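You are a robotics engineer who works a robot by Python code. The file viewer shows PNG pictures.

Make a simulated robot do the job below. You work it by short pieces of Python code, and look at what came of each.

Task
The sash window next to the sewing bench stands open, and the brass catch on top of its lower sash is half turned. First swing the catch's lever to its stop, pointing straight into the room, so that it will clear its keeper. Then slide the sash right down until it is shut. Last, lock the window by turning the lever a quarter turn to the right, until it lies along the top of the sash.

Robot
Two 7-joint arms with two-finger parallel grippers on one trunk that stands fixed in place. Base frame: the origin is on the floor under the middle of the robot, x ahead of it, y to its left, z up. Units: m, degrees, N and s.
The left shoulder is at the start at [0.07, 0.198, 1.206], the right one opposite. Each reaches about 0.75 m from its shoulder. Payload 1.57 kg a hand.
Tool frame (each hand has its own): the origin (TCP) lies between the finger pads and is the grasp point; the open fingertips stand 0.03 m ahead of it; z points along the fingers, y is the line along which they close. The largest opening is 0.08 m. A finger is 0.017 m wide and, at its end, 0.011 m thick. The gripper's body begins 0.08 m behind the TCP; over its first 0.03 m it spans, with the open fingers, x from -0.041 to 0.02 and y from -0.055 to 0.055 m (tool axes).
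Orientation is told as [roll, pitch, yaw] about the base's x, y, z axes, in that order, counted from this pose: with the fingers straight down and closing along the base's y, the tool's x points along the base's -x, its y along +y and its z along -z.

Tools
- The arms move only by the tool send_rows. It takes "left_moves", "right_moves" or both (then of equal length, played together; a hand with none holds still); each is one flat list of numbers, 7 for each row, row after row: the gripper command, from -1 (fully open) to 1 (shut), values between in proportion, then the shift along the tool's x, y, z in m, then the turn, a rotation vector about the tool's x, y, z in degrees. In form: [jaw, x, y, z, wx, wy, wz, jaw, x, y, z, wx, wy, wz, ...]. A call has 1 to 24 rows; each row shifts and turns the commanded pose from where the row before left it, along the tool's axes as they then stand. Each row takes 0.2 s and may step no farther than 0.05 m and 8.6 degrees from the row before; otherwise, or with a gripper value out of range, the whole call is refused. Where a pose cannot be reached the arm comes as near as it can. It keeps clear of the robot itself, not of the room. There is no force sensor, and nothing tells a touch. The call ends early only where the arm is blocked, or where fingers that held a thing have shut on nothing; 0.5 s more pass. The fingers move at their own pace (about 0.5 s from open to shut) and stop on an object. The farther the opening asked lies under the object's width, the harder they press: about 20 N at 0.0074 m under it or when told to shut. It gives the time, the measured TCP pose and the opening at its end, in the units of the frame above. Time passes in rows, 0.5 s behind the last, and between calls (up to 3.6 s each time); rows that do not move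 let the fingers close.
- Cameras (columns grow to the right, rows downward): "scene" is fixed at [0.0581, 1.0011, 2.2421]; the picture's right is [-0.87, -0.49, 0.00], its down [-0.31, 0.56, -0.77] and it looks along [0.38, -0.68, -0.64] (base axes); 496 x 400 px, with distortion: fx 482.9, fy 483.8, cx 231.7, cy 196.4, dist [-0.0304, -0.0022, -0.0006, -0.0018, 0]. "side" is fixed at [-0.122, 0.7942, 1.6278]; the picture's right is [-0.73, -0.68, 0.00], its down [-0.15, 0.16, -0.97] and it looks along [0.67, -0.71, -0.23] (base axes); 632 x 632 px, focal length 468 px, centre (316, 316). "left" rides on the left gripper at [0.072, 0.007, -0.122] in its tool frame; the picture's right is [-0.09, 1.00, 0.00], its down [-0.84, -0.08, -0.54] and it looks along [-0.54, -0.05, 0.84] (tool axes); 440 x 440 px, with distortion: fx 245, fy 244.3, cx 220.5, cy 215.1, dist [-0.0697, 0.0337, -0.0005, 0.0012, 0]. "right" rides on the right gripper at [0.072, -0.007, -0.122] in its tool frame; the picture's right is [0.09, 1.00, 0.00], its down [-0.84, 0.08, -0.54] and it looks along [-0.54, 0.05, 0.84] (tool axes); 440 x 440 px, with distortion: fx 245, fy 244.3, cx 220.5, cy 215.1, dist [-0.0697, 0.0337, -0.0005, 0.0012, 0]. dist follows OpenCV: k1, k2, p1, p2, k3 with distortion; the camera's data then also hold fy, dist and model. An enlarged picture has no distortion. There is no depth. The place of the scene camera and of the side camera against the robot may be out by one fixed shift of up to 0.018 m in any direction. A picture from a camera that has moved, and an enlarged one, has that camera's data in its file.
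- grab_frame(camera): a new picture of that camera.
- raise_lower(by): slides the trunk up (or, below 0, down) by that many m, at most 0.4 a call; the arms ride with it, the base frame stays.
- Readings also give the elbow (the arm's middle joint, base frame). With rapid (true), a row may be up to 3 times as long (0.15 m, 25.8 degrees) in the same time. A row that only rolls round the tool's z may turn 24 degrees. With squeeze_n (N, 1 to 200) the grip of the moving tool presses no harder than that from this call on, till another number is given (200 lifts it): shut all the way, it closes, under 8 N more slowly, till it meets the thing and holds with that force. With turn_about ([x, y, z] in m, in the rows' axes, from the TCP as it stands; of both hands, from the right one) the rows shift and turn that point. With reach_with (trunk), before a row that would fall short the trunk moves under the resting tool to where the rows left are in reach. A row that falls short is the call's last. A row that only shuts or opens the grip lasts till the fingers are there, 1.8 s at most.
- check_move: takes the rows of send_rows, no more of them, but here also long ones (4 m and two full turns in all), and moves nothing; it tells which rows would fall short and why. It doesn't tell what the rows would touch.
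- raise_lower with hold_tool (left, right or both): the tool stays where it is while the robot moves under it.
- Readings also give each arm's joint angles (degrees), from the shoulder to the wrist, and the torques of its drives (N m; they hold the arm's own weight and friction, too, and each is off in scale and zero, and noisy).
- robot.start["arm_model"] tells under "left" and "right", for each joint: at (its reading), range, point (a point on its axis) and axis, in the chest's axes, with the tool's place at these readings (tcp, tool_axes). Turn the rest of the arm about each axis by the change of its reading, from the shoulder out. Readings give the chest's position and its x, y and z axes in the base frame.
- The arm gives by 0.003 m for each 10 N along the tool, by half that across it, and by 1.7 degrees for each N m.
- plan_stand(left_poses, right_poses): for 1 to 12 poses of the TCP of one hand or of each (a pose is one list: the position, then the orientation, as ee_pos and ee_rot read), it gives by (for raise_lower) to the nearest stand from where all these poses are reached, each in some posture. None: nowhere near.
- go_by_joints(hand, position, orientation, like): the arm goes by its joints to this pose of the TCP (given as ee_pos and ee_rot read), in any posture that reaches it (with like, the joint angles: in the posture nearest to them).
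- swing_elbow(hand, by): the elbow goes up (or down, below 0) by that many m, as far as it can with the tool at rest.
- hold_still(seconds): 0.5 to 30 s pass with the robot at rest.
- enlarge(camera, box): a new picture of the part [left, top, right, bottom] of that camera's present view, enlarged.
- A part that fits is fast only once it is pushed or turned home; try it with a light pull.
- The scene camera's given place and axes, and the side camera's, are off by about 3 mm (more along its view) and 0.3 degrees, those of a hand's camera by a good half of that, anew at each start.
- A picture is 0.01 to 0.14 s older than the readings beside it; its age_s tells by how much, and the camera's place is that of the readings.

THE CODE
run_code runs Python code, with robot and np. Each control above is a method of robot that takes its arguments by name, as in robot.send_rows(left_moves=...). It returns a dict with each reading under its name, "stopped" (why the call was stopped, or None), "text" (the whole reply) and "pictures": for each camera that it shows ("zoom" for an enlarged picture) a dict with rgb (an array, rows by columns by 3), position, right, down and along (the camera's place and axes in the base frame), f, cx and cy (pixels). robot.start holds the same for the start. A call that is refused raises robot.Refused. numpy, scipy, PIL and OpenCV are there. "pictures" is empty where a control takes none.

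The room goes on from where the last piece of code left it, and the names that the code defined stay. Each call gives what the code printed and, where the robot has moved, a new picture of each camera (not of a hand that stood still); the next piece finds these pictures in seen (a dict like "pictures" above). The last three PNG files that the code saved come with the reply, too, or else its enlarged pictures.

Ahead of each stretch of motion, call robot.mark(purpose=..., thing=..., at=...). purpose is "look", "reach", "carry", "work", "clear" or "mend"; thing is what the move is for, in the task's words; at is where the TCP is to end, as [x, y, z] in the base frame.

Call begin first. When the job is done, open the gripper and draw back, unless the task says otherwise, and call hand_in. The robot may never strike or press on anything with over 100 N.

Request:
begin()

```text
The code runs in /workdir/runs/start0.
time: 0.0
left_ee_pos: [0.4834, 0.1979, 1.2917]
left_ee_rot: [0.0, 0.1, 0.0]
left_width: 0.0802
left_joint angles: [135.7, 29.6, -102.5, 66.4, 123.0, -115.2, 39.9]
left_joint torques: [10.65, -1.02, 4.52, -2.81, -0.71, 0.1, 0.0]
left_elbow: [0.2376, 0.2958, 1.3683]
right_ee_pos: [0.3866, -0.1995, 1.3364]
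right_ee_rot: [0.0, 0.1, -0.1]
right_width: 0.08
right_joint angles: [-16.4, 146.5, 57.2, 82.6, 145.2, -113.0, 42.8]
right_joint torques: [7.49, 1.77, 3.88, -3.13, -0.65, 0.06, -0.06]
right_elbow: [0.1467, -0.3184, 1.413]
trunk travel left (down, up): [-0.78, 0.16]
chest position: [0.0026, 0.0001, 1.2061]
chest axes: [[1.0, 0.0, -0.0025], [0.0, 1.0, 0.0], [0.0025, 0.0, 1.0]]
at 0 s; pictures: scene, right, left, side
```

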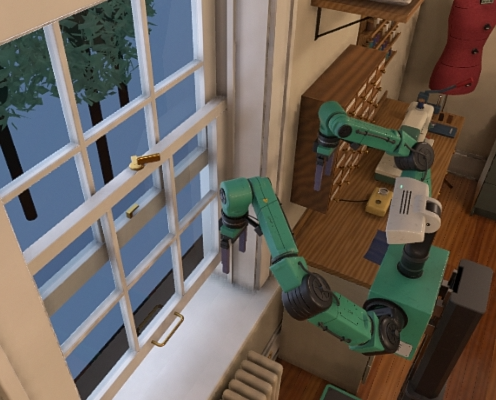

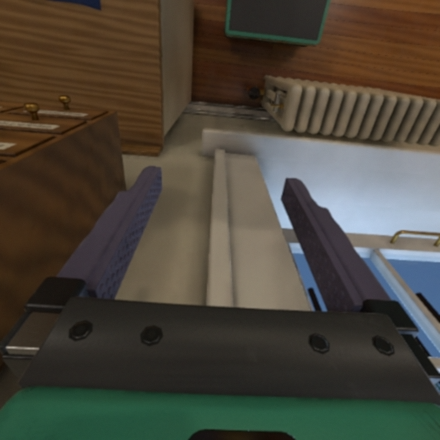

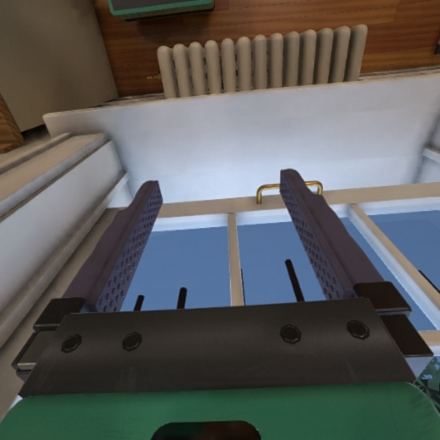

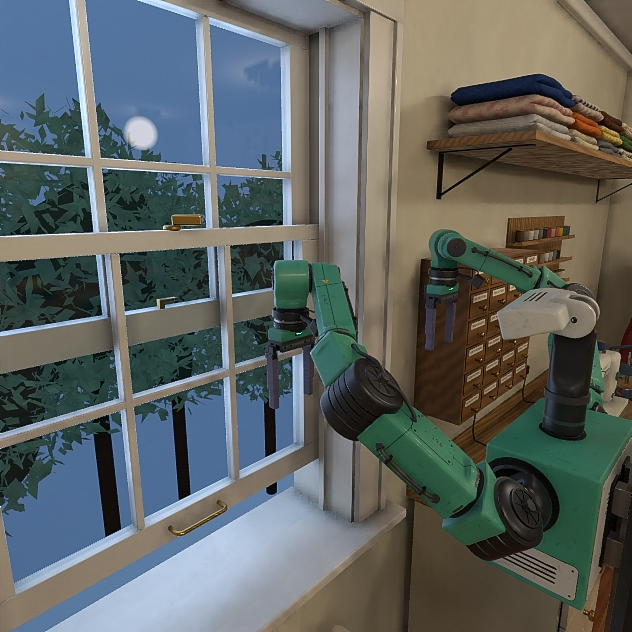

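```python
from PIL import Image
import json
print(robot.start.keys())
print(robot.start['arm_model'])
for k,v in robot.start['pictures'].items():
    print(k,{a:b for a,b in v.items() if a!='rgb'})
z1=robot.enlarge(camera='side',box=[145,185,225,265])
z2=robot.enlarge(camera='scene',box=[115,130,175,190])
z3=robot.enlarge(camera='side',box=[135,270,205,340])
print({a:b for a,b in z1['pictures']['zoom'].items() if a!='rgb'}, z1['pictures']['zoom']['rgb'].shape)
```

```text
dict_keys(['stopped', 'text', 'time', 'left_ee_pos', 'left_ee_rot', 'left_width', 'left_joint angles', 'left_joint torques', 'left_elbow', 'right_ee_pos', 'right_ee_rot', 'right_width', 'right_joint angles', 'right_joint torques', 'right_elbow', 'trunk travel left (down, up)', 'chest position', 'chest axes', 'pictures', 'arm_model'])
{'left': {'at': [135.7, 29.55, -102.5, 66.42, 122.97, -115.18, 39.94], 'range': [[-66.0, 170.0], [-23.0, 147.0], [-147.0, 147.0], [2.0, 144.0], [-164.0, 164.0], [-115.0, 115.0], [-172.0, 172.0]], 'point': [[0.067, 0.1336, 0.0005], [0.067, 0.1984, 0.0005], [0.1125, 0.2354, 0.0472], [0.2321, 0.298, 0.1618], [0.3052, 0.267, 0.2146], [0.4763, 0.1984, 0.2978], [0.4765, 0.1984, 0.2428]], 'axis': [[0.0, -1.0, 0.0], [-0.7174, 0.0, 0.6967], [-0.606, -0.4932, -0.6241], [0.6261, 0.1882, -0.7567], [-0.6922, 0.581, -0.4281], [-0.642, -0.7667, -0.0026], [-0.004, -0.0001, 1.0]], 'slides': [False, False, False, False, False, False, False], 'tcp': [0.4771, 0.1984, 0.0878], 'tool_axes': [[-1.0, 0.0001, -0.004], [0.0001, 1.0, 0.0001], [0.004, 0.0001, -1.0]]}, 'right': {'at': [-16.37, 146.47, 57.23, 82.64, 145.19, -113.04, 42.8], 'range': [[-66.0, 170.0], [-23.0, 147.0], [-147.0, 147.0], [2.0, 144.0], [-164.0, 164.0], [-115.0, 115.0], [-172.0, 172.0]], 'point': [[0.067, -0.1335, 0.0005], [0.067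, -0.1983, 0.0005], [0.0845, -0.2397, 0.0605], [0.1433, -0.3168, 0.2086], [0.2089, -0.2776, 0.2657], [0.3786, -0.1987, 0.3424], [0.3788, -0.1987, 0.2874]], 'axis': [[0.0, -1.0, 0.0], [-0.9601, 0.0, 0.2795], [0.233, -0.5524, 0.8004], [-0.7238, 0.4512, 0.5221], [0.674, 0.6244, 0.3948], [0.6787, -0.7344, 0.0029], [0.0046, 0.0003, -1.0]], 'slides': [False, False, False, False, False, False, False], 'tcp': [0.3796, -0.1986, 0.1324], 'tool_axes': [[-1.0, 0.0011, -0.0046], [0.0011, 1.0, 0.0003], [0.0046, 0.0003, -1.0]]}}
scene {'position': array([0.0581, 1.0011, 2.2421]), 'right': array([-0.874, -0.486,  0.   ]), 'down': array([-0.3086,  0.555 , -0.7725]), 'along': array([ 0.3754, -0.6751, -0.635 ]), 'f': 482.9, 'cx': 231.7, 'cy': 196.4, 'fy': 483.8, 'dist': array([-0.0304, -0.0022, -0.0006, -0.0018,  0.    ]), 'model': 'radial', 'age_s': 0.063}
right {'position': array([ 0.3147, -0.2052,  1.4587]), 'right': array([-9.100e-02,  9.958e-01,  9.000e-04]), 'down': array([0.8371, 0.076 , 0.5417]), 'along': array([ 0.5394,  0.0501, -0.8405]), 'f': 245.0, 'cx': 220.5, 'cy': 215.1, 'fy': 244.3, 'dist': array([-0.0697,  0.0337, -0.0005,  0.0012,  0.    ]), 'model': 'radial', 'age_s': 0.051}
left {'position': array([0.4112, 0.2039, 1.4138]), 'right': array([ 0.0915,  0.9958, -0.    ]), 'down': array([ 0.8361, -0.0767,  0.5432]), 'along': array([ 0.541 , -0.0497, -0.8396]), 'f': 245.0, 'cx': 220.5, 'cy': 215.1, 'fy': 244.3, 'dist': array([-0.0697,  0.0337, -0.0005,  0.0012,  0.    ]), 'model': 'radial', 'age_s': 0.024}
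side {'position': array([-0.122 ,  0.7942,  1.6278]), 'right': array([-0.7301, -0.6834,  0.    ]), 'down': array([-0.1542,  0.1648, -0.9742]), 'along': array([ 0.6657, -0.7112, -0.2257]), 'f': 468.4, 'cx': 316.0, 'cy': 316.0, 'age_s': 0.087}
{'position': array([-0.122 ,  0.7942,  1.6278]), 'right': array([-0.7301, -0.6834,  0.    ]), 'down': array([-0.1542,  0.1648, -0.9742]), 'along': array([ 0.6657, -0.7112, -0.2257]), 'f': 3700.7, 'cx': 1350.9, 'cy': 1034.9, 'age_s': 0.087} (632, 632, 3)
at 0 s; pictures: 002_zoom.png, 003_zoom.png, 004_zoom.png
```

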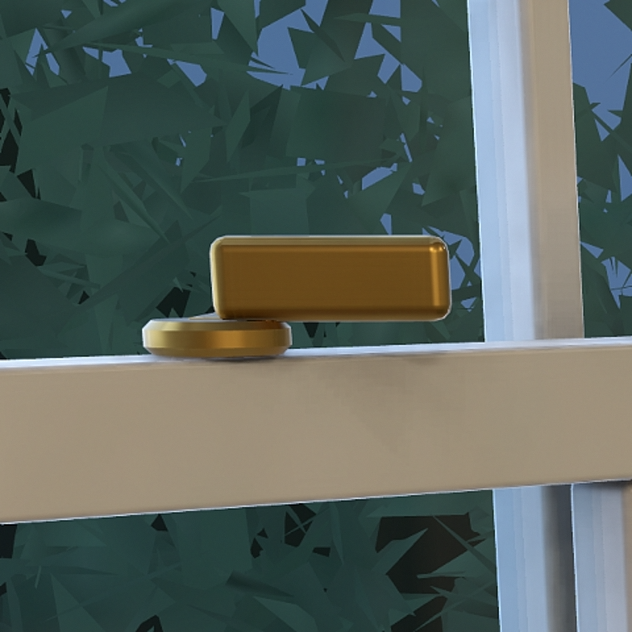

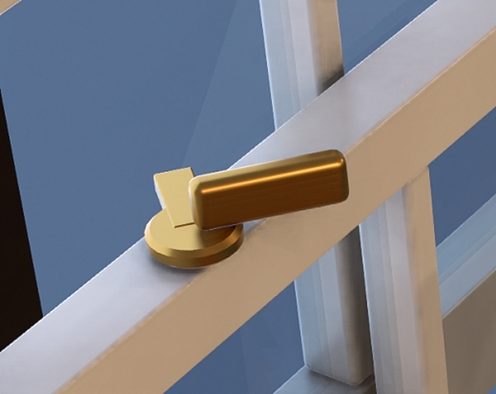

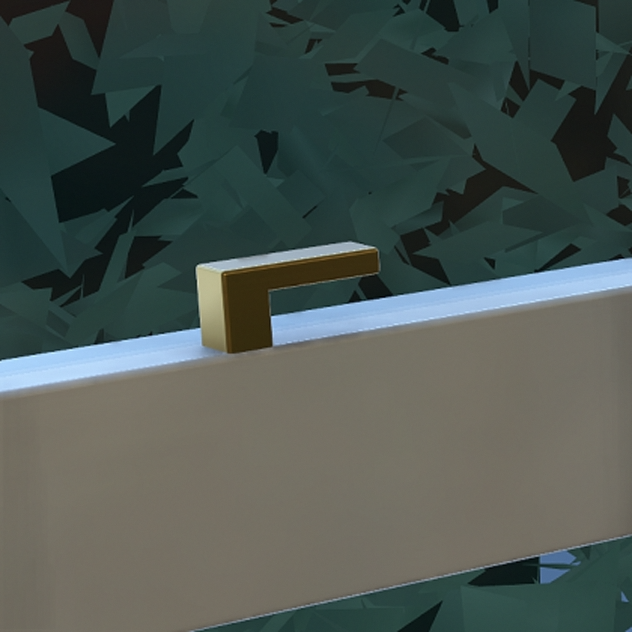

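```python
import cv2
def ray(p,u,v):
    fx=p['f']; fy=p.get('fy',fx)
    if 'dist' in p and p['dist'] is not None:
        K=np.array([[fx,0,p['cx']],[0,fy,p['cy']],[0,0,1]])
        x,y=cv2.undistortPoints(np.array([[[u,v]]],float),K,np.array(p['dist'],float))[0,0]
    else:
        x,y=(u-p['cx'])/fx,(v-p['cy'])/fy
    d=np.array(p['along'])+x*np.array(p['right'])+y*np.array(p['down'])
    return np.array(p['position'],float),d/np.linalg.norm(d)
def tri(*rs):
    A=np.zeros((3,3));b=np.zeros(3)
    for o,d in rs:
        M=np.eye(3)-np.outer(d,d);A+=M;b+=M@o
    X=np.linalg.solve(A,b)
    return X,[float(np.linalg.norm(np.cross(X-o,d))) for o,d in rs]
def proj(p,X):
    q=np.array(X)-p['position']
    c=np.array([q@p['right'],q@p['down'],q@p['along']])
    fx=p['f']; fy=p.get('fy',fx)
    K=np.array([[fx,0,p['cx']],[0,fy,p['cy']],[0,0,1]])
    d=np.array(p['dist'],float) if p.get('dist') is not None else np.zeros(5)
    return cv2.projectPoints(c[None],np.zeros(3),np.zeros(3),K,d)[0][0,0]
def onplane(r,ax,val):
    o,d=r; return o+d*(val-o[ax])/d[ax]
np.set_printoptions(precision=4,suppress=True)
S1=z1['pictures']['zoom'];C1=z2['pictures']['zoom'];S2=z3['pictures']['zoom']
print(C1['rgb'].shape,{a:b for a,b in C1.items() if a!='rgb'})
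print('disc top centre',tri(ray(S1,217,321),ray(C1,194,229)))
print('lever tip top',tri(ray(S1,443,239),ray(C1,339,154)))
print('lever root top',tri(ray(S1,217,239),ray(C1,194,182)))
h1=robot.enlarge(camera='side',box=[150,470,250,570])['pictures']['zoom']
h2=robot.enlarge(camera='scene',box=[130,295,210,360])['pictures']['zoom']
k2=robot.enlarge(camera='scene',box=[105,185,165,235])['pictures']['zoom']
```

```text
(394, 496, 3) {'position': array([0.0581, 1.0011, 2.2421]), 'right': array([-0.874, -0.486,  0.   ]), 'down': array([-0.3086,  0.555 , -0.7725]), 'along': array([ 0.3754, -0.6751, -0.635 ]), 'f': 3173.6, 'cx': 817.8, 'cy': 436.0, 'age_s': 0.063}
disc top centre (array([0.6857, 0.3229, 1.5955]), [0.0023080254926160643, 0.002308025492615866])
lever tip top (array([0.6509, 0.2822, 1.6144]), [0.002146494374235605, 0.002146494374235437])
lever root top (array([0.6841, 0.3217, 1.6148]), [0.002865901960287634, 0.0028659019602875714])
at 0 s; pictures: 005_zoom.png, 006_zoom.png, 007_zoom.png
```

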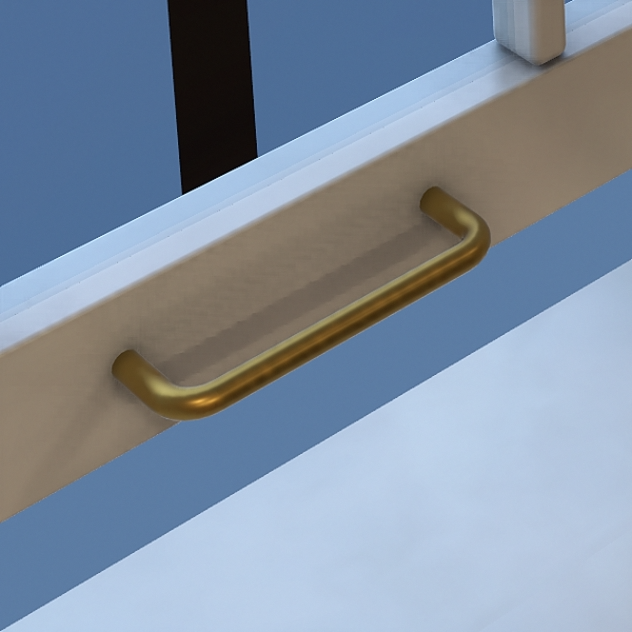

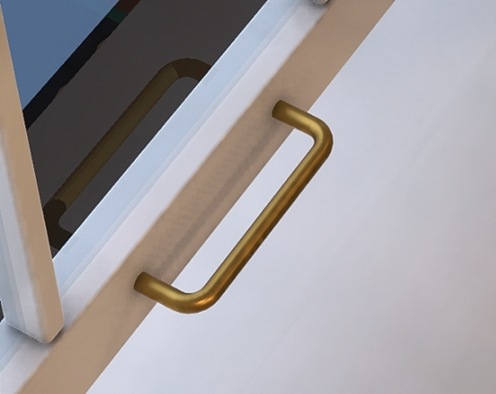

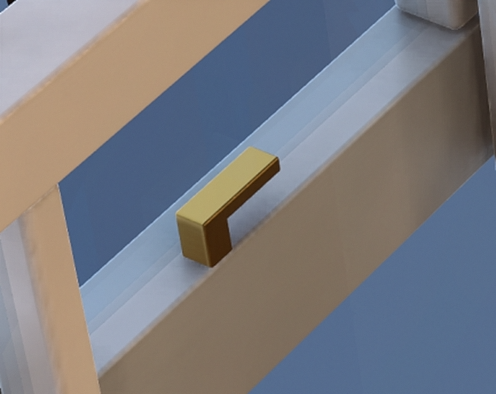

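```python
print('handle foot L',tri(ray(h1,124,364),ray(h2,142,282)))
print('handle foot R',tri(ray(h1,432,199),ray(h2,279,109)))
print('keeper bottom front left',tri(ray(S2,227,352),ray(k2,210,267)))
print('keeper top front left',tri(ray(S2,222,271),ray(k2,204,225)))
print('keeper top back left',tri(ray(S2,196,265),ray(k2,176,212)))
print('keeper top front right',tri(ray(S2,379,248),ray(k2,279,157)))
l1=robot.enlarge(camera='left',box=[235,140,345,250])['pictures']['zoom']
a1=robot.enlarge(camera='side',box=[200,380,420,600])['pictures']['zoom']
a2=robot.enlarge(camera='scene',box=[130,60,300,195])['pictures']['zoom']
```

```text
handle foot L (array([0.6765, 0.3823, 0.9832]), [0.0018573240597343488, 0.0018573240597344273])
handle foot R (array([0.6764, 0.2613, 0.983 ]), [0.0015875178472193956, 0.0015875178472194355])
keeper bottom front left (array([0.7137, 0.3456, 1.4349]), [0.0023789202009018213, 0.0023789202009019705])
keeper top front left (array([0.713 , 0.3457, 1.4529]), [0.0023947835324461837, 0.0023947835324461307])
keeper top back left (array([0.7247, 0.3452, 1.4527]), [0.002623532604595352, 0.0026235326045951778])
keeper top front right (array([0.7129, 0.3078, 1.4527]), [0.0023893150560007044, 0.002389315056000725])
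at 0 s; pictures: 008_zoom.png, 009_zoom.png, 010_zoom.png
```

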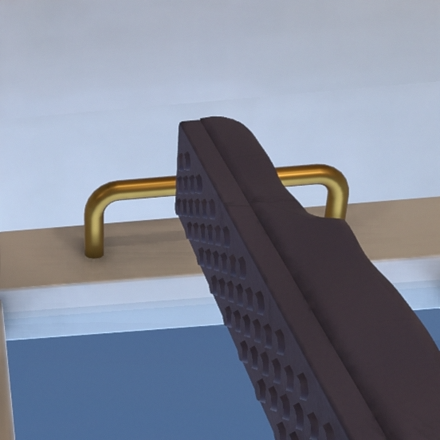

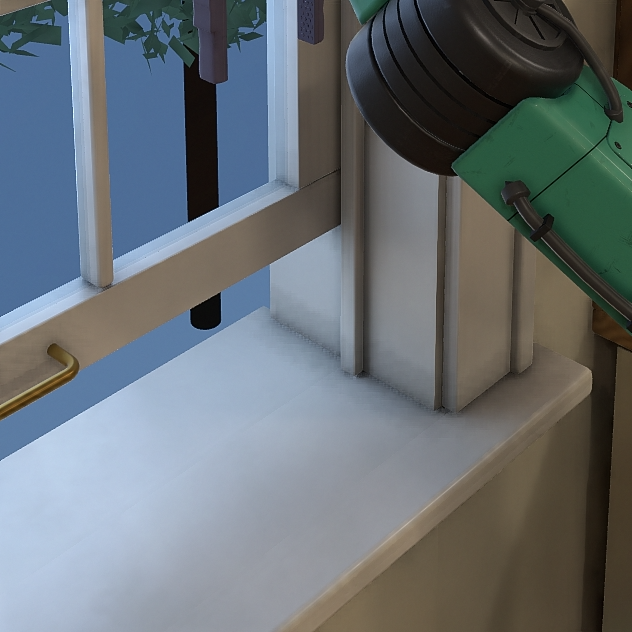

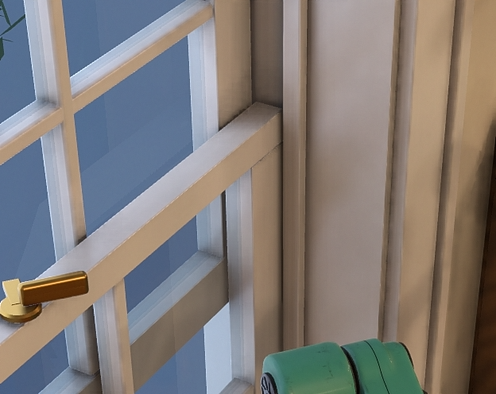

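```python
P0=robot.start['pictures']
print(proj(l1,[0.6764,0.2613,0.983]), 'obs 94,254')
r=ray(l1,94,254); print(onplane(r,2,0.983))
r1=robot.enlarge(camera='right',box=[360,200,440,280])['pictures']['zoom']
print(proj(r1,[0.6764,0.2613,0.983]),proj(r1,[0.6765,0.3823,0.9832]))
# rails
for uv in [(0,368),(300,357),(630,345),(0,522),(490,489)]:
    print(uv,onplane(ray(S1,*uv),0,0.6765))
for uv in [(100,294),(245,160),(436,0)]:
    print('back edge',uv,onplane(ray(C1,*uv),2,1.586))
for uv in [(60,388),(250,232),(490,36)]:
    print('front edge',uv,onplane(ray(C1,*uv),2,1.586))
print('sash bottom',onplane(ray(h1,0,521),0,0.6765),onplane(ray(h1,630,171),0,0.6765))
for uv in [(0,392),(630,286)]: print('upper meeting rail',onplane(ray(S2,*uv),0,0.713))
a3=robot.enlarge(camera='scene',box=[190,225,300,313])['pictures']['zoom']
```

```text
[ 98.8323 268.64  ] obs 94,254
[0.6673 0.2588 0.983 ]
[149.6211 250.7312] [386.2802 268.253 ]
(0, 368) [0.6765 0.3854 1.5861]
(300, 357) [0.6765 0.3093 1.5859]
(630, 345) [0.6765 0.2132 1.5857]
(0, 522) [0.6765 0.3884 1.5519]
(490, 489) [0.6765 0.2578 1.5515]
back edge (100, 294) [0.6994 0.3564 1.586 ]
back edge (245, 160) [0.7052 0.2666 1.586 ]
back edge (436, 0) [0.7068 0.1415 1.586 ]
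front edge (60, 388) [0.6778 0.4038 1.586 ]
front edge (250, 232) [0.6764 0.3019 1.586 ]
front edge (490, 36) [0.6739 0.1531 1.586 ]
sash bottom [0.6765 0.4303 0.9511] [0.6765 0.1743 0.95  ]
upper meeting rail [0.713  0.3998 1.4339]
upper meeting rail [0.713  0.246  1.4339]
at 0 s; pictures: 011_zoom.png, 012_zoom.png
```

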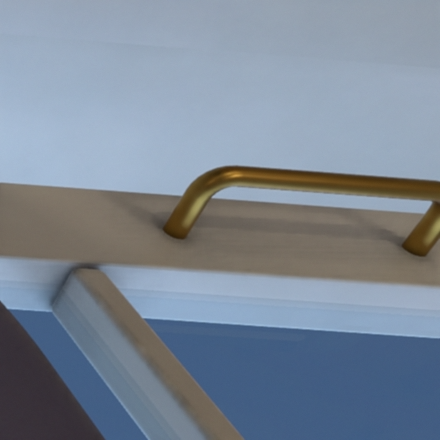

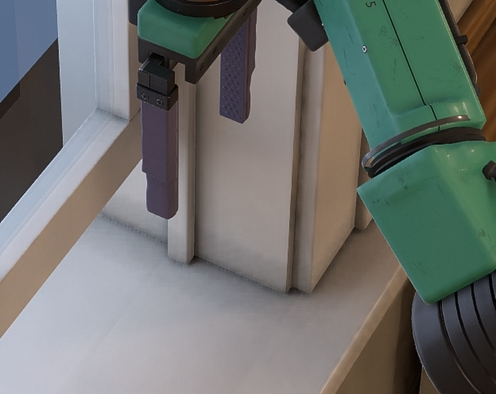

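```python
print('foot R by hands',tri(ray(l1,94,254),ray(r1,175,233)))
print('sill bead corner',tri(ray(a1,357,377),ray(a3,188,265)))
print('sill casing corner',tri(ray(a1,457,413),ray(a3,311,294)))
f1=robot.enlarge(camera='side',box=[250,345,330,425])['pictures']['zoom']
f2=robot.enlarge(camera='scene',box=[200,225,270,281])['pictures']['zoom']
tcp=np.array(robot.start['left_ee_pos'])
for nm,p in (('s',f1),('c',f2)):
    im=p['rgb'].copy()
    for sy in (1,-1):
        for dx in (-.0085,.0085):
            for dy in (0.04,0.051):
                uv=proj(p,tcp+[dx,sy*dy,-0.03]);print(nm,sy,dx,dy,uv)
                cv2.circle(im,tuple(int(round(a)) for a in uv),2,(255,0,0),-1)
    Image.fromarray(im).save(f'f_{nm}.png')
```

```text
foot R by hands (array([0.6584, 0.2575, 0.9945]), [0.0018210074060304624, 0.0018210074060302332])
sill bead corner (array([ 0.6538, -0.0696,  0.7949]), [0.0006280441232539183, 0.0006280441232539661])
sill casing corner (array([ 0.545 , -0.0887,  0.8   ]), [0.0007122440968482123, 0.0007122440968480595])
s 1 -0.0085 0.04 [286.3251 501.7812]
s 1 -0.0085 0.051 [252.1483 516.1007]
s 1 0.0085 0.04 [237.5376 481.518 ]
s 1 0.0085 0.051 [203.3667 495.4728]
s -1 -0.0085 0.04 [517.6328 404.8674]
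s -1 -0.0085 0.051 [547.2487 392.4589]
s -1 0.0085 0.04 [469.0129 386.9877]
s -1 0.0085 0.051 [498.6763 374.8737]
c 1 -0.0085 0.04 [241.6981 337.3043]
c 1 -0.0085 0.051 [227.6931 356.5182]
c 1 0.0085 0.04 [202.8261 320.9684]
c 1 0.0085 0.051 [188.667  339.9937]
c -1 -0.0085 0.04 [338.9117 203.9339]
c -1 -0.0085 0.051 [351.6728 186.4265]
c -1 0.0085 0.04 [301.1315 188.8776]
c -1 0.0085 0.051 [314.0388 171.5343]
at 0 s; pictures: f_s.png, f_c.png
```

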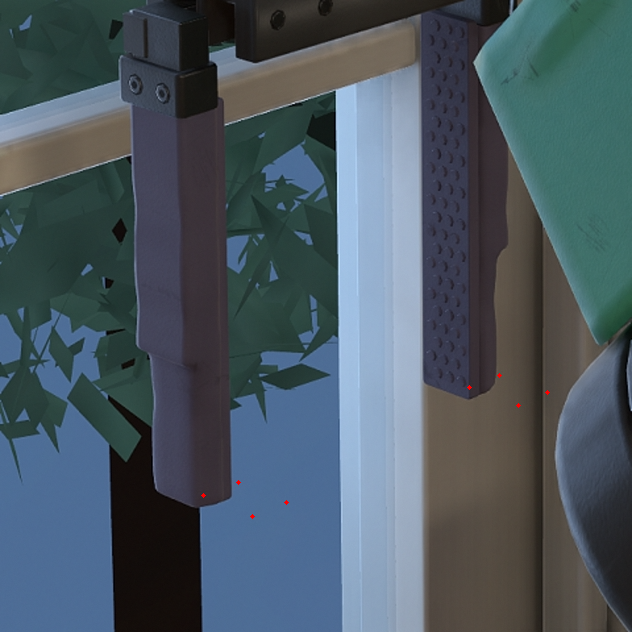

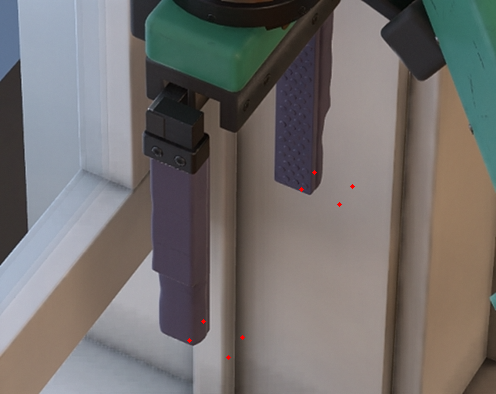

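```python
A,e=tri(ray(f1,469,399),ray(f2,310,194));print(A,e,tcp+[-.0085,-.04,-.03]-A)
B,e=tri(ray(f1,424,382),ray(f2,275,180));print(B,e,tcp+[.0085,-.04,-.03]-B)
g1=robot.enlarge(camera='side',box=[400,285,480,365])['pictures']['zoom']
g2=robot.enlarge(camera='scene',box=[290,145,360,201])['pictures']['zoom']
tcpr=np.array(robot.start['right_ee_pos'])
sh=tcp+[0,-.04,-.03]-(A+B)/2
print(sh)
for nm,p in (('s',g1),('c',g2)):
    im=p['rgb'].copy()
    for sy in (1,-1):
        for dx in (-.0085,.0085):
            for dy in (0.04,0.051):
                uv=proj(p,tcpr+[dx,sy*dy,-0.03]-sh)
                cv2.circle(im,tuple(int(round(a)) for a in uv),2,(255,0,0),-1)
    Image.fromarray(im).save(f'g_{nm}.png')
```

```text
[0.4885 0.1595 1.2606] [0.0015524157339283401, 0.001552415733928537] [-0.0136 -0.0016  0.0011]
[0.5042 0.1597 1.2609] [0.0015896329824023588, 0.0015896329824025967] [-0.0123 -0.0018  0.0008]
[-0.013  -0.0017  0.001 ]
at 0 s; pictures: g_s.png, g_c.png
```

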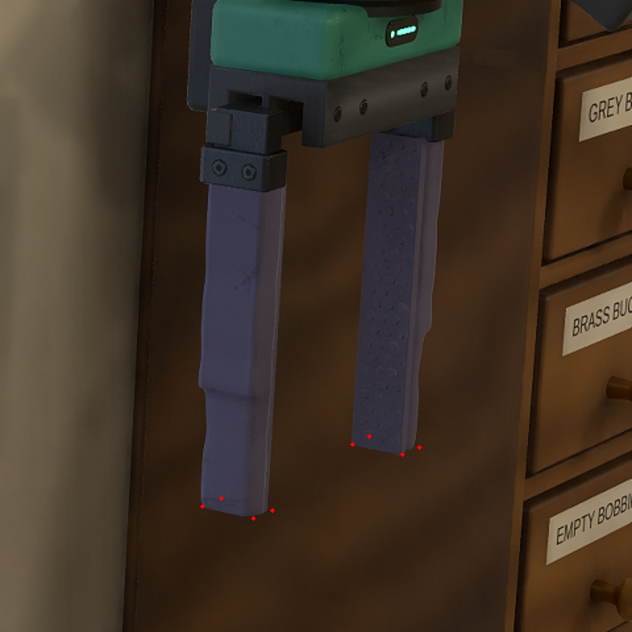

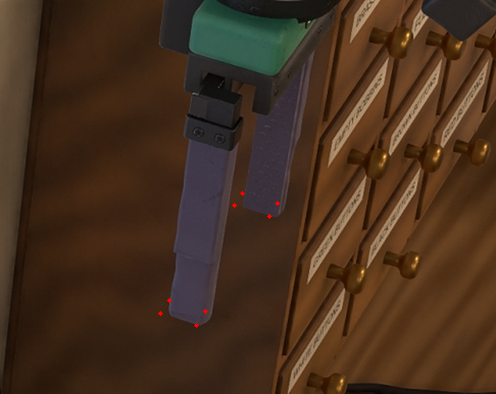

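```python
from scipy.spatial.transform import Rotation as Rot, Slerp
R0=np.diag([-1.,1,-1])
def Rm(rpy): return Rot.from_euler('xyz',rpy,degrees=True).as_matrix()@R0
for pit in (-55,-60,-65,-70):
    R=Rm([0,pit,0]); z=R[:,2]
    poses=[list(np.array(t)-0.03*z)+[0,pit,0] for t in ([0.65,0.245,1.607],[0.64,0.32,1.64],[0.68,0.37,1.61],[0.68,0.37,1.44])]
    print(pit,z,robot.plan_stand(left_poses=poses)['text'])
sd=P0['side'];sc=P0['scene']
print('bracket bottom',tri(ray(sd,439,198),ray(sc,316,40)))
print('shelf wall corner',onplane(ray(sd,428,146),0,0.56))
```

```text
-55 [ 0.8192  0.     -0.5736] by: None
-60 [ 0.866  0.    -0.5  ] by: None
-65 [ 0.9063  0.     -0.4226] by: None
-70 [ 0.9397  0.     -0.342 ] by: None
bracket bottom (array([ 0.5516, -0.4343,  1.6546]), [0.002081281852584037, 0.0020812818525839448])
shelf wall corner [ 0.56   -0.3706  1.7872]
at 0 s; pictures: scene, side
```

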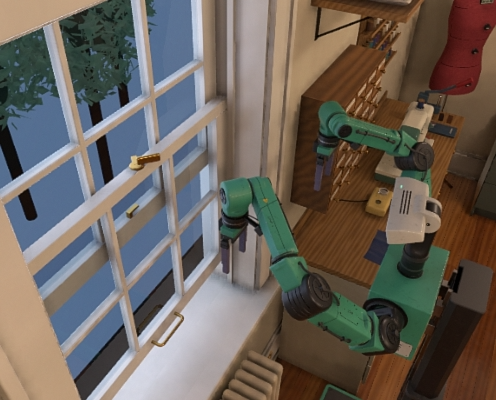

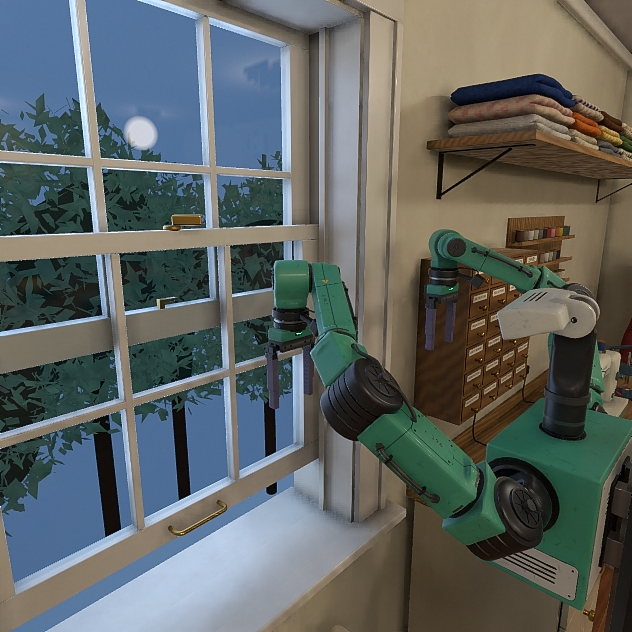

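```python
tips=([0.65,0.245,1.607],[0.64,0.32,1.635],[0.68,0.36,1.61],[0.68,0.36,1.44])
for pit in (-60,-65,-70,-75,-80,-85,-89):
    R=Rm([0,pit,0]); z=R[:,2]
    poses=[list(np.array(t)-0.03*z)+[0,pit,0] for t in tips]
    print(pit,robot.plan_stand(left_poses=poses)['text'],[robot.plan_stand(left_poses=[p])['text'] for p in poses])
AM=robot.start['arm_model']['left']
def fk(q,full=False):
    Rc=np.eye(3);t=np.zeros(3);pts=[];axs=[]
    for i in range(7):
        p=np.array(AM['point'][i]);a=np.array(AM['axis'][i]);a=a/np.linalg.norm(a)
        pts.append(Rc@p+t);axs.append(Rc@a)
        Ri=Rot.from_rotvec(a*np.radians(q[i]-AM['at'][i])).as_matrix()
        t=t+Rc@(p-Ri@p);Rc=Rc@Ri
    P=Rc@np.array(AM['tcp'])+t; Rt=Rc@np.array(AM['tool_axes']).T
    return (P,Rt,np.array(pts),np.array(axs)) if full else (P,Rt)
for e in (2,10,20,30,40,66):
    q=list(AM['at']);q[3]=e
    _,_,pts,_=fk(q,True);print(e,np.linalg.norm(pts[5]-pts[1]))
```

```text
-60 by: None ['by: None', 'by: None', 'by: None', 'by: 0.1']
-65 by: None ['by: None', 'by: None', 'by: None', 'by: 0.1']
-70 by: None ['by: None', 'by: None', 'by: None', 'by: 0.1']
-75 by: None ['by: 0.1', 'by: None', 'by: None', 'by: 0.1']
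-80 by: None ['by: 0.1', 'by: 0.1', 'by: None', 'by: 0.1']
-85 by: 0.1 ['by: 0.1', 'by: 0.1', 'by: 0.1', 'by: 0.1']
-89 by: 0.1 ['by: 0.1', 'by: 0.1', 'by: 0.1', 'by: 0.1']
2 0.539706026756495
10 0.5447385189144476
20 0.5473320954286437
30 0.5458003921607181
40 0.5401554078188243
66 0.5066376812588997
at 0 s; pictures: scene, side
```

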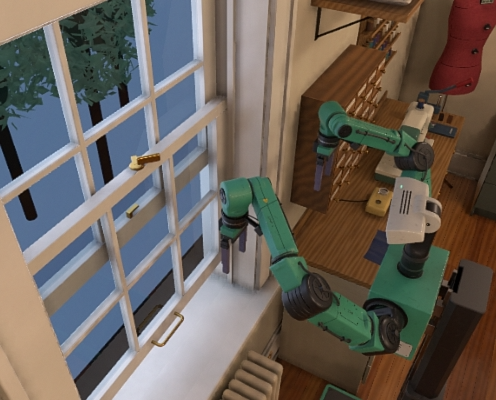

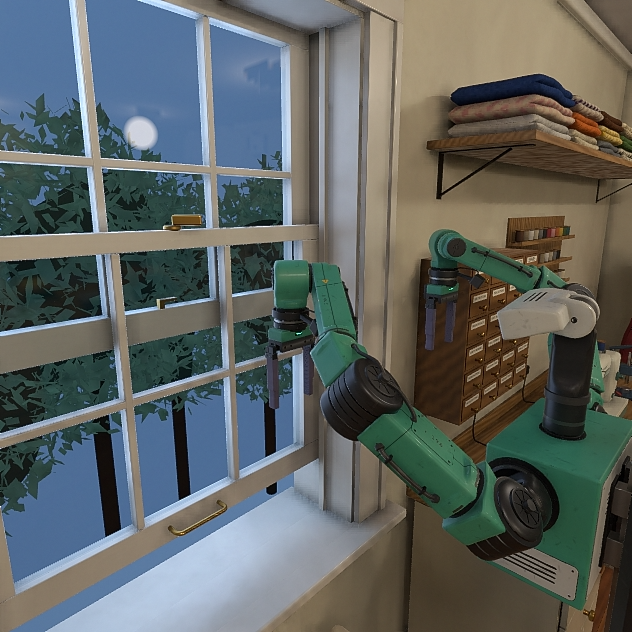

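```python
def mkrows(p0,Ra,poses,jaws):
    rows=[];p=np.array(p0,float);R=Ra
    if np.isscalar(jaws): jaws=[jaws]*len(poses)
    for (pn,Rn),j in zip(poses,jaws):
        d=R.T@(pn-p); w=np.degrees(Rot.from_matrix(R.T@Rn).as_rotvec())
        assert np.linalg.norm(d)<=0.05 and np.linalg.norm(w)<=8.6,(d,w)
        rows+=[float(j),*map(float,d),*map(float,w)];p=pn;R=Rn
    return rows
def ease(n,k=2):
    v=np.array([min(1,(i+1)/(k+1),(n-i)/(k+1)) for i in range(n)]);return np.cumsum(v)/v.sum()
def line(p0,Ra,p1,Rb,n,k=2):
    sl=Slerp([0,1],Rot.from_matrix([Ra,Rb]))
    return [(np.array(p0)+(np.array(p1)-p0)*s,sl(min(s,1)).as_matrix()) for s in ease(n,k)]
def show(r):
    print({k:r[k] for k in ('stopped','time','left_ee_pos','left_ee_rot','left_width','left_joint angles','left_joint torques','left_elbow','chest position')})
RW=Rm([0,-72,8]); zW=RW[:,2]
tip0=np.array([0.650,0.245,1.607]); p1=tip0-0.03*zW
robot.mark(purpose='reach',thing="catch's lever",at=p1.tolist())
r=robot.raise_lower(by=0.15); show(r)
p=np.array(r['left_ee_pos']);R=Rm(r['left_ee_rot'])
poses=line(p,R,p1,RW,11)
rows=mkrows(p,R,poses,np.minimum(1,np.linspace(-0.7,2,11)))
c=robot.check_move(left_moves=rows);print(c['text'])
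```

```text
{'stopped': None, 'time': 2.4, 'left_ee_pos': [0.4852, 0.1979, 1.4404], 'left_ee_rot': [0.0, 0.1, 0.0], 'left_width': 0.0802, 'left_joint angles': [135.5, 29.5, -102.4, 66.2, 122.9, -115.3, 39.9], 'left_joint torques': [11.08, -1.33, 4.78, -2.71, -0.63, -0.02, -0.07], 'left_elbow': [0.2362, 0.2974, 1.5168], 'chest position': [0.003, 0.0, 1.3557]}
every row is in reach
at 2 s; pictures: scene, right, left, side
```

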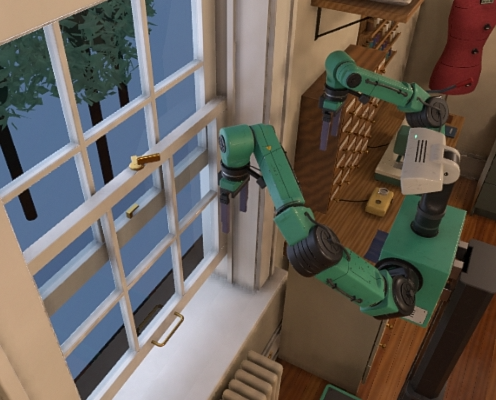

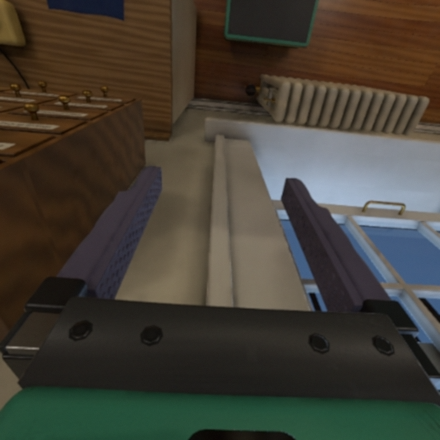

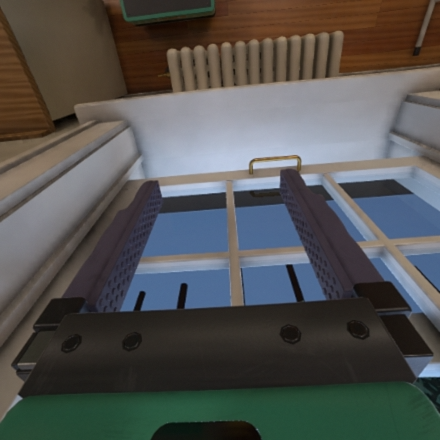

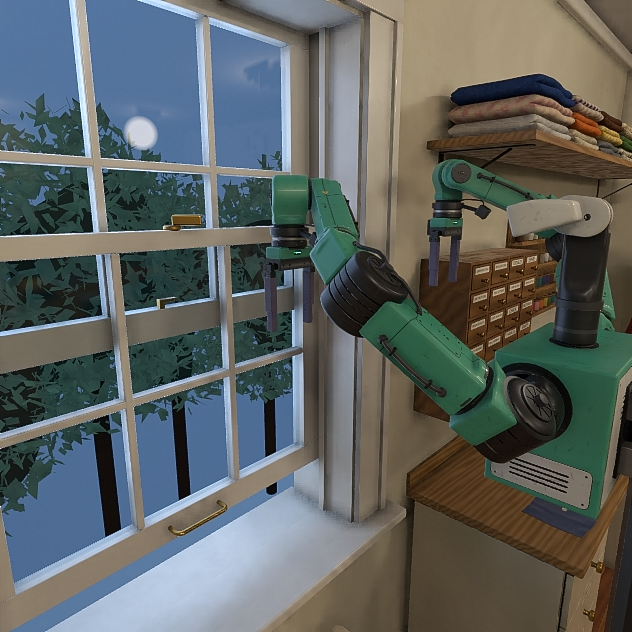

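```python
r=robot.send_rows(left_moves=rows); show(r); print(p1)
cmd=(p1.copy(),RW.copy())
s3=robot.enlarge(camera='side',box=[155,180,245,270])['pictures']['zoom']
c3=robot.enlarge(camera='scene',box=[120,125,200,189])['pictures']['zoom']
l3=robot.enlarge(camera='left',box=[195,60,365,230])['pictures']['zoom']
```

```text
{'stopped': None, 'time': 5.6, 'left_ee_pos': [0.6181, 0.2432, 1.6182], 'left_ee_rot': [-0.3, -71.9, 8.2], 'left_width': 0.0, 'left_joint angles': [145.1, 39.2, -111.8, 81.8, 74.0, -62.3, 53.7], 'left_joint torques': [10.22, -1.86, 4.92, -3.56, -0.98, 0.54, -0.01], 'left_elbow': [0.1996, 0.3359, 1.5218], 'chest position': [0.003, 0.0002, 1.3561]}
[0.6217 0.241  1.6163]
at 6 s; pictures: scene, left, side, 062_zoom.png, 063_zoom.png, 064_zoom.png
```

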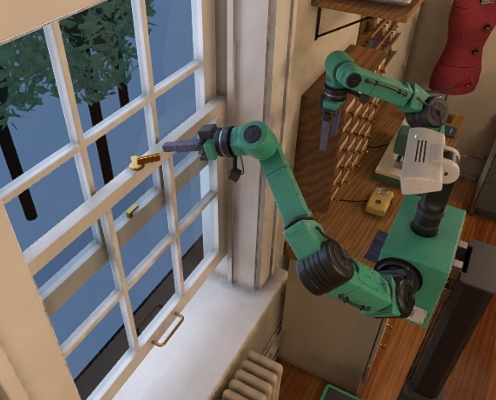

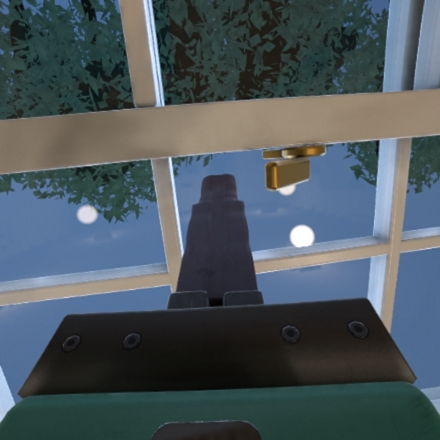

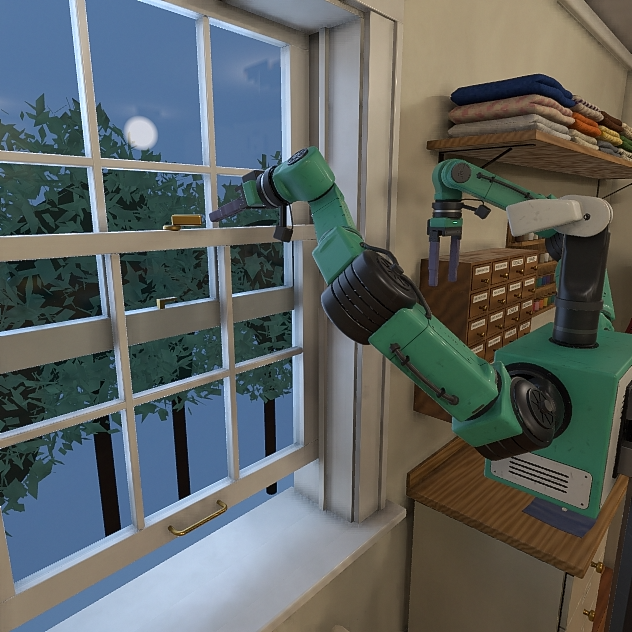

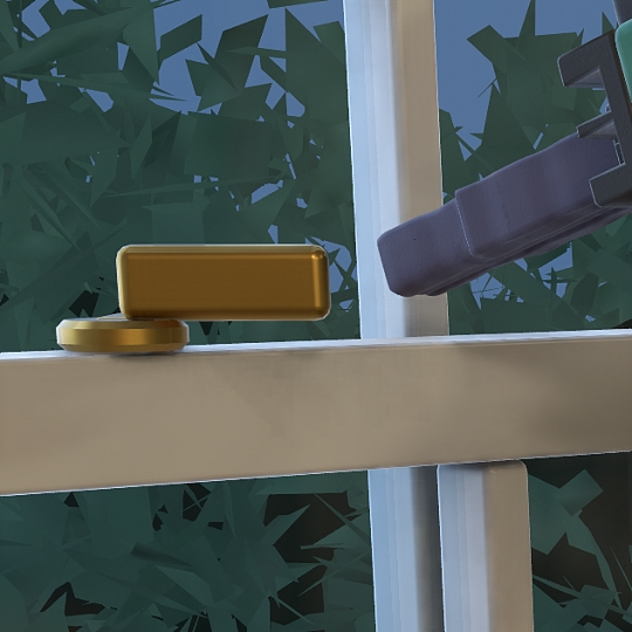

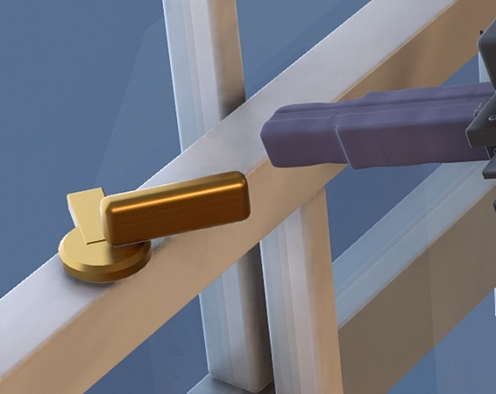

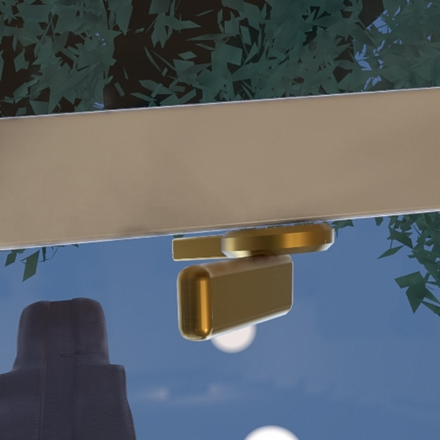

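```python
def draw(p,polys,off,name,scale=1):
    im=cv2.resize(p['rgb'].copy(),None,fx=scale,fy=scale,interpolation=cv2.INTER_CUBIC)
    for pts,col in polys:
        uv=np.array([proj(p,np.array(X)-off) for X in pts])*scale
        cv2.polylines(im,[np.round(uv*16).astype(np.int32)],False,col,1,cv2.LINE_AA,4)
    Image.fromarray(im).save(name)
def boxl(o,ax,lo,hi,col):
    out=[]
    C=lambda a,b,c:o+ax@np.array([(lo,hi)[a][0],(lo,hi)[b][1],(lo,hi)[c][2]])
    for c in (0,1): out.append(([C(0,0,c),C(1,0,c),C(1,1,c),C(0,1,c),C(0,0,c)],col))
    for a in (0,1):
        for b in (0,1): out.append(([C(a,b,0),C(a,b,1)],col))
    return out
def catch(pv,zt,ang,L=0.058,t=0.005):
    a=np.radians(ang);d=np.array([-np.cos(a),-np.sin(a),0]);n=np.cross([0,0,1],d)
    o=np.array([pv[0],pv[1],zt]);th=np.linspace(0,2*np.pi,40)
    out=[([o+[0.017*np.cos(x),0.017*np.sin(x),h] for x in th],(0,255,0)) for h in (0.002,0.007)]
    out+=boxl(o,np.array([d,n,[0,0,1]]).T,[0,-t,0.009],[L,t,0.029],(255,0,0))
    return out
def fingers(r):
    return boxl(np.array(r['left_ee_pos']),Rm(r['left_ee_rot']),[-.0085,-.011,0.01],[.0085,.011,0.03],(0,255,255))
def fkw(r):
    P,Rt=fk(r['left_joint angles']);A=np.array(r['chest axes']).T
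    return np.array(r['chest position'])+A@P
print(fkw(r),r['left_ee_pos'], fkw(robot.start),robot.start['left_ee_pos'])
pv=np.array([0.675,0.321])
m=catch(pv,1.587,49)+fingers(r)
draw(s3,m,sh,'o1.png',1.5);draw(c3,m,sh,'o2.png',2);draw(l3,m,0*sh,'o3.png',2)
```

```text
[0.6142 0.2431 1.6207] [0.6181, 0.2432, 1.6182] [0.4798 0.1988 1.2927] [0.4834, 0.1979, 1.2917]
at 6 s; pictures: o1.png, o2.png, o3.png
```

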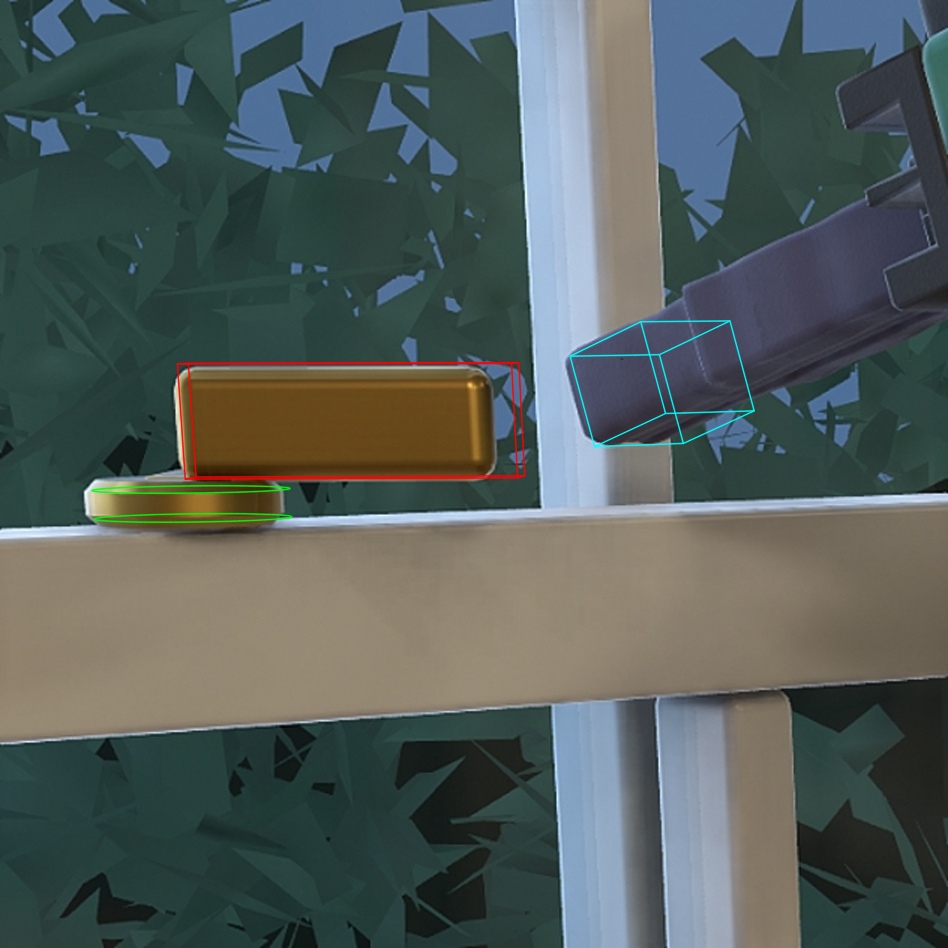

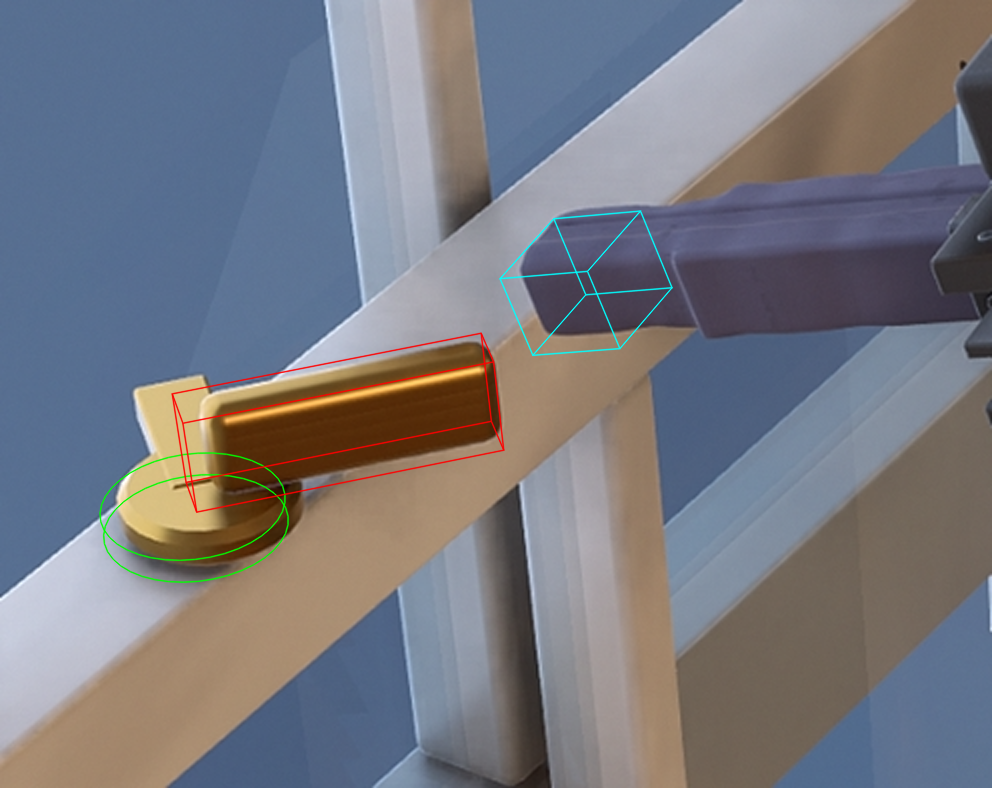

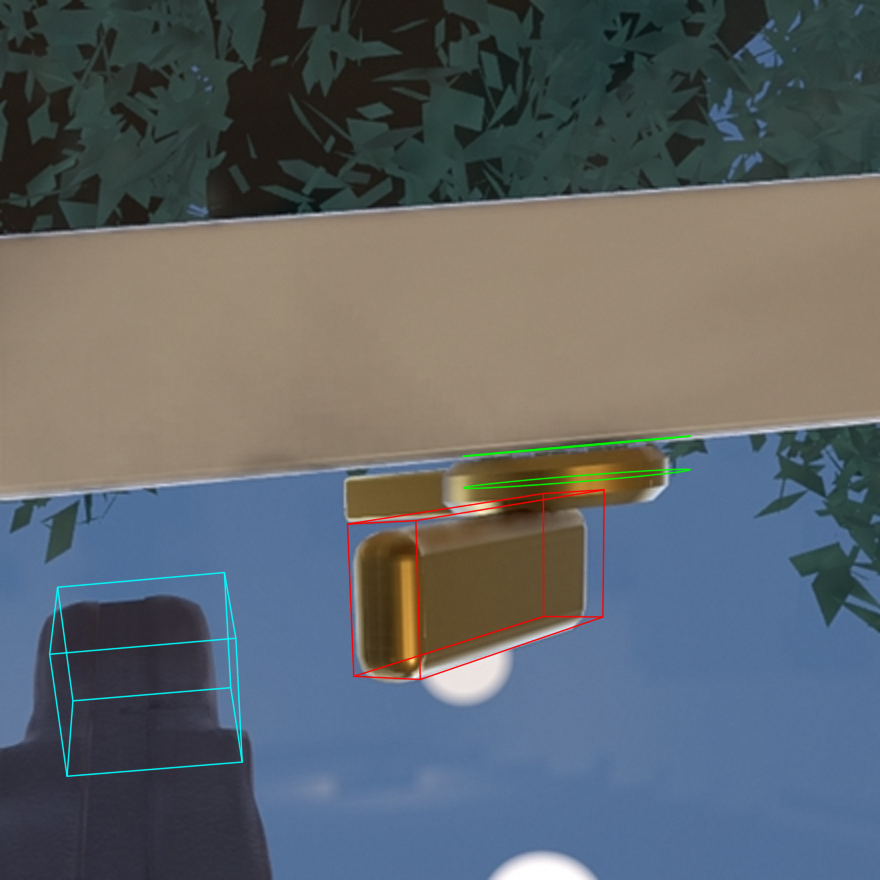

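```python
pv=np.array([0.6755,0.321])
def dn(a):
    a=np.radians(a);return np.array([-np.cos(a),-np.sin(a)]),np.array([np.sin(a),-np.cos(a)])
tips=[[0.652,0.254,1.608]]
for a in (52,45,37,29,21,14,8,3,0):
    d,n=dn(a);c=pv+0.051*d+0.002*n
    tips.append([c[0]+0.012,c[1]-0.012,1.606])
poses=[(np.array(t)-0.03*zW,RW) for t in tips];print(np.array(tips))
robot.mark(purpose='work',thing="catch's lever",at=poses[-1][0].tolist())
r=robot.send_rows(left_moves=mkrows(r['left_ee_pos'],RW,poses,1)); show(r); print(poses[-1][0],fkw(r))
cmdp=poses[-1][0]
s4=robot.enlarge(camera='side',box=[155,180,245,270])['pictures']['zoom']
c4=robot.enlarge(camera='scene',box=[115,135,195,199])['pictures']['zoom']
l4=robot.enlarge(camera='left',box=[145,70,315,240])['pictures']['zoom']
m=catch(pv,1.587,0,L=0.054)+fingers(r)
draw(s4,m,sh,'o1.png',1.5);draw(c4,m,sh,'o2.png',2);draw(l4,m,0*sh,'o3.png',2)
```

```text
[[0.652  0.254  1.608 ]
 [0.6577 0.2676 1.606 ]
 [0.6529 0.2715 1.606 ]
 [0.648  0.2767 1.606 ]
 [0.6439 0.2825 1.606 ]
 [0.6406 0.2889 1.606 ]
 [0.6385 0.2947 1.606 ]
 [0.6373 0.2999 1.606 ]
 [0.6367 0.3043 1.606 ]
 [0.6365 0.307  1.606 ]]
{'stopped': None, 'time': 8.1, 'left_ee_pos': [0.6083, 0.3017, 1.6147], 'left_ee_rot': [0.0, -72.1, 8.1], 'left_width': 0.0, 'left_joint angles': [145.0, 47.5, -110.4, 83.3, 74.2, -61.5, 46.7], 'left_joint torques': [8.74, -2.82, 4.5, -2.97, -0.92, 0.25, 0.0], 'left_elbow': [0.1864, 0.3663, 1.5075], 'chest position': [0.0028, -0.0004, 1.3561]}
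[0.6082 0.303  1.6153] [0.6051 0.3009 1.6165]
at 8 s; pictures: scene, left, side, o1.png, o2.png, o3.png
```

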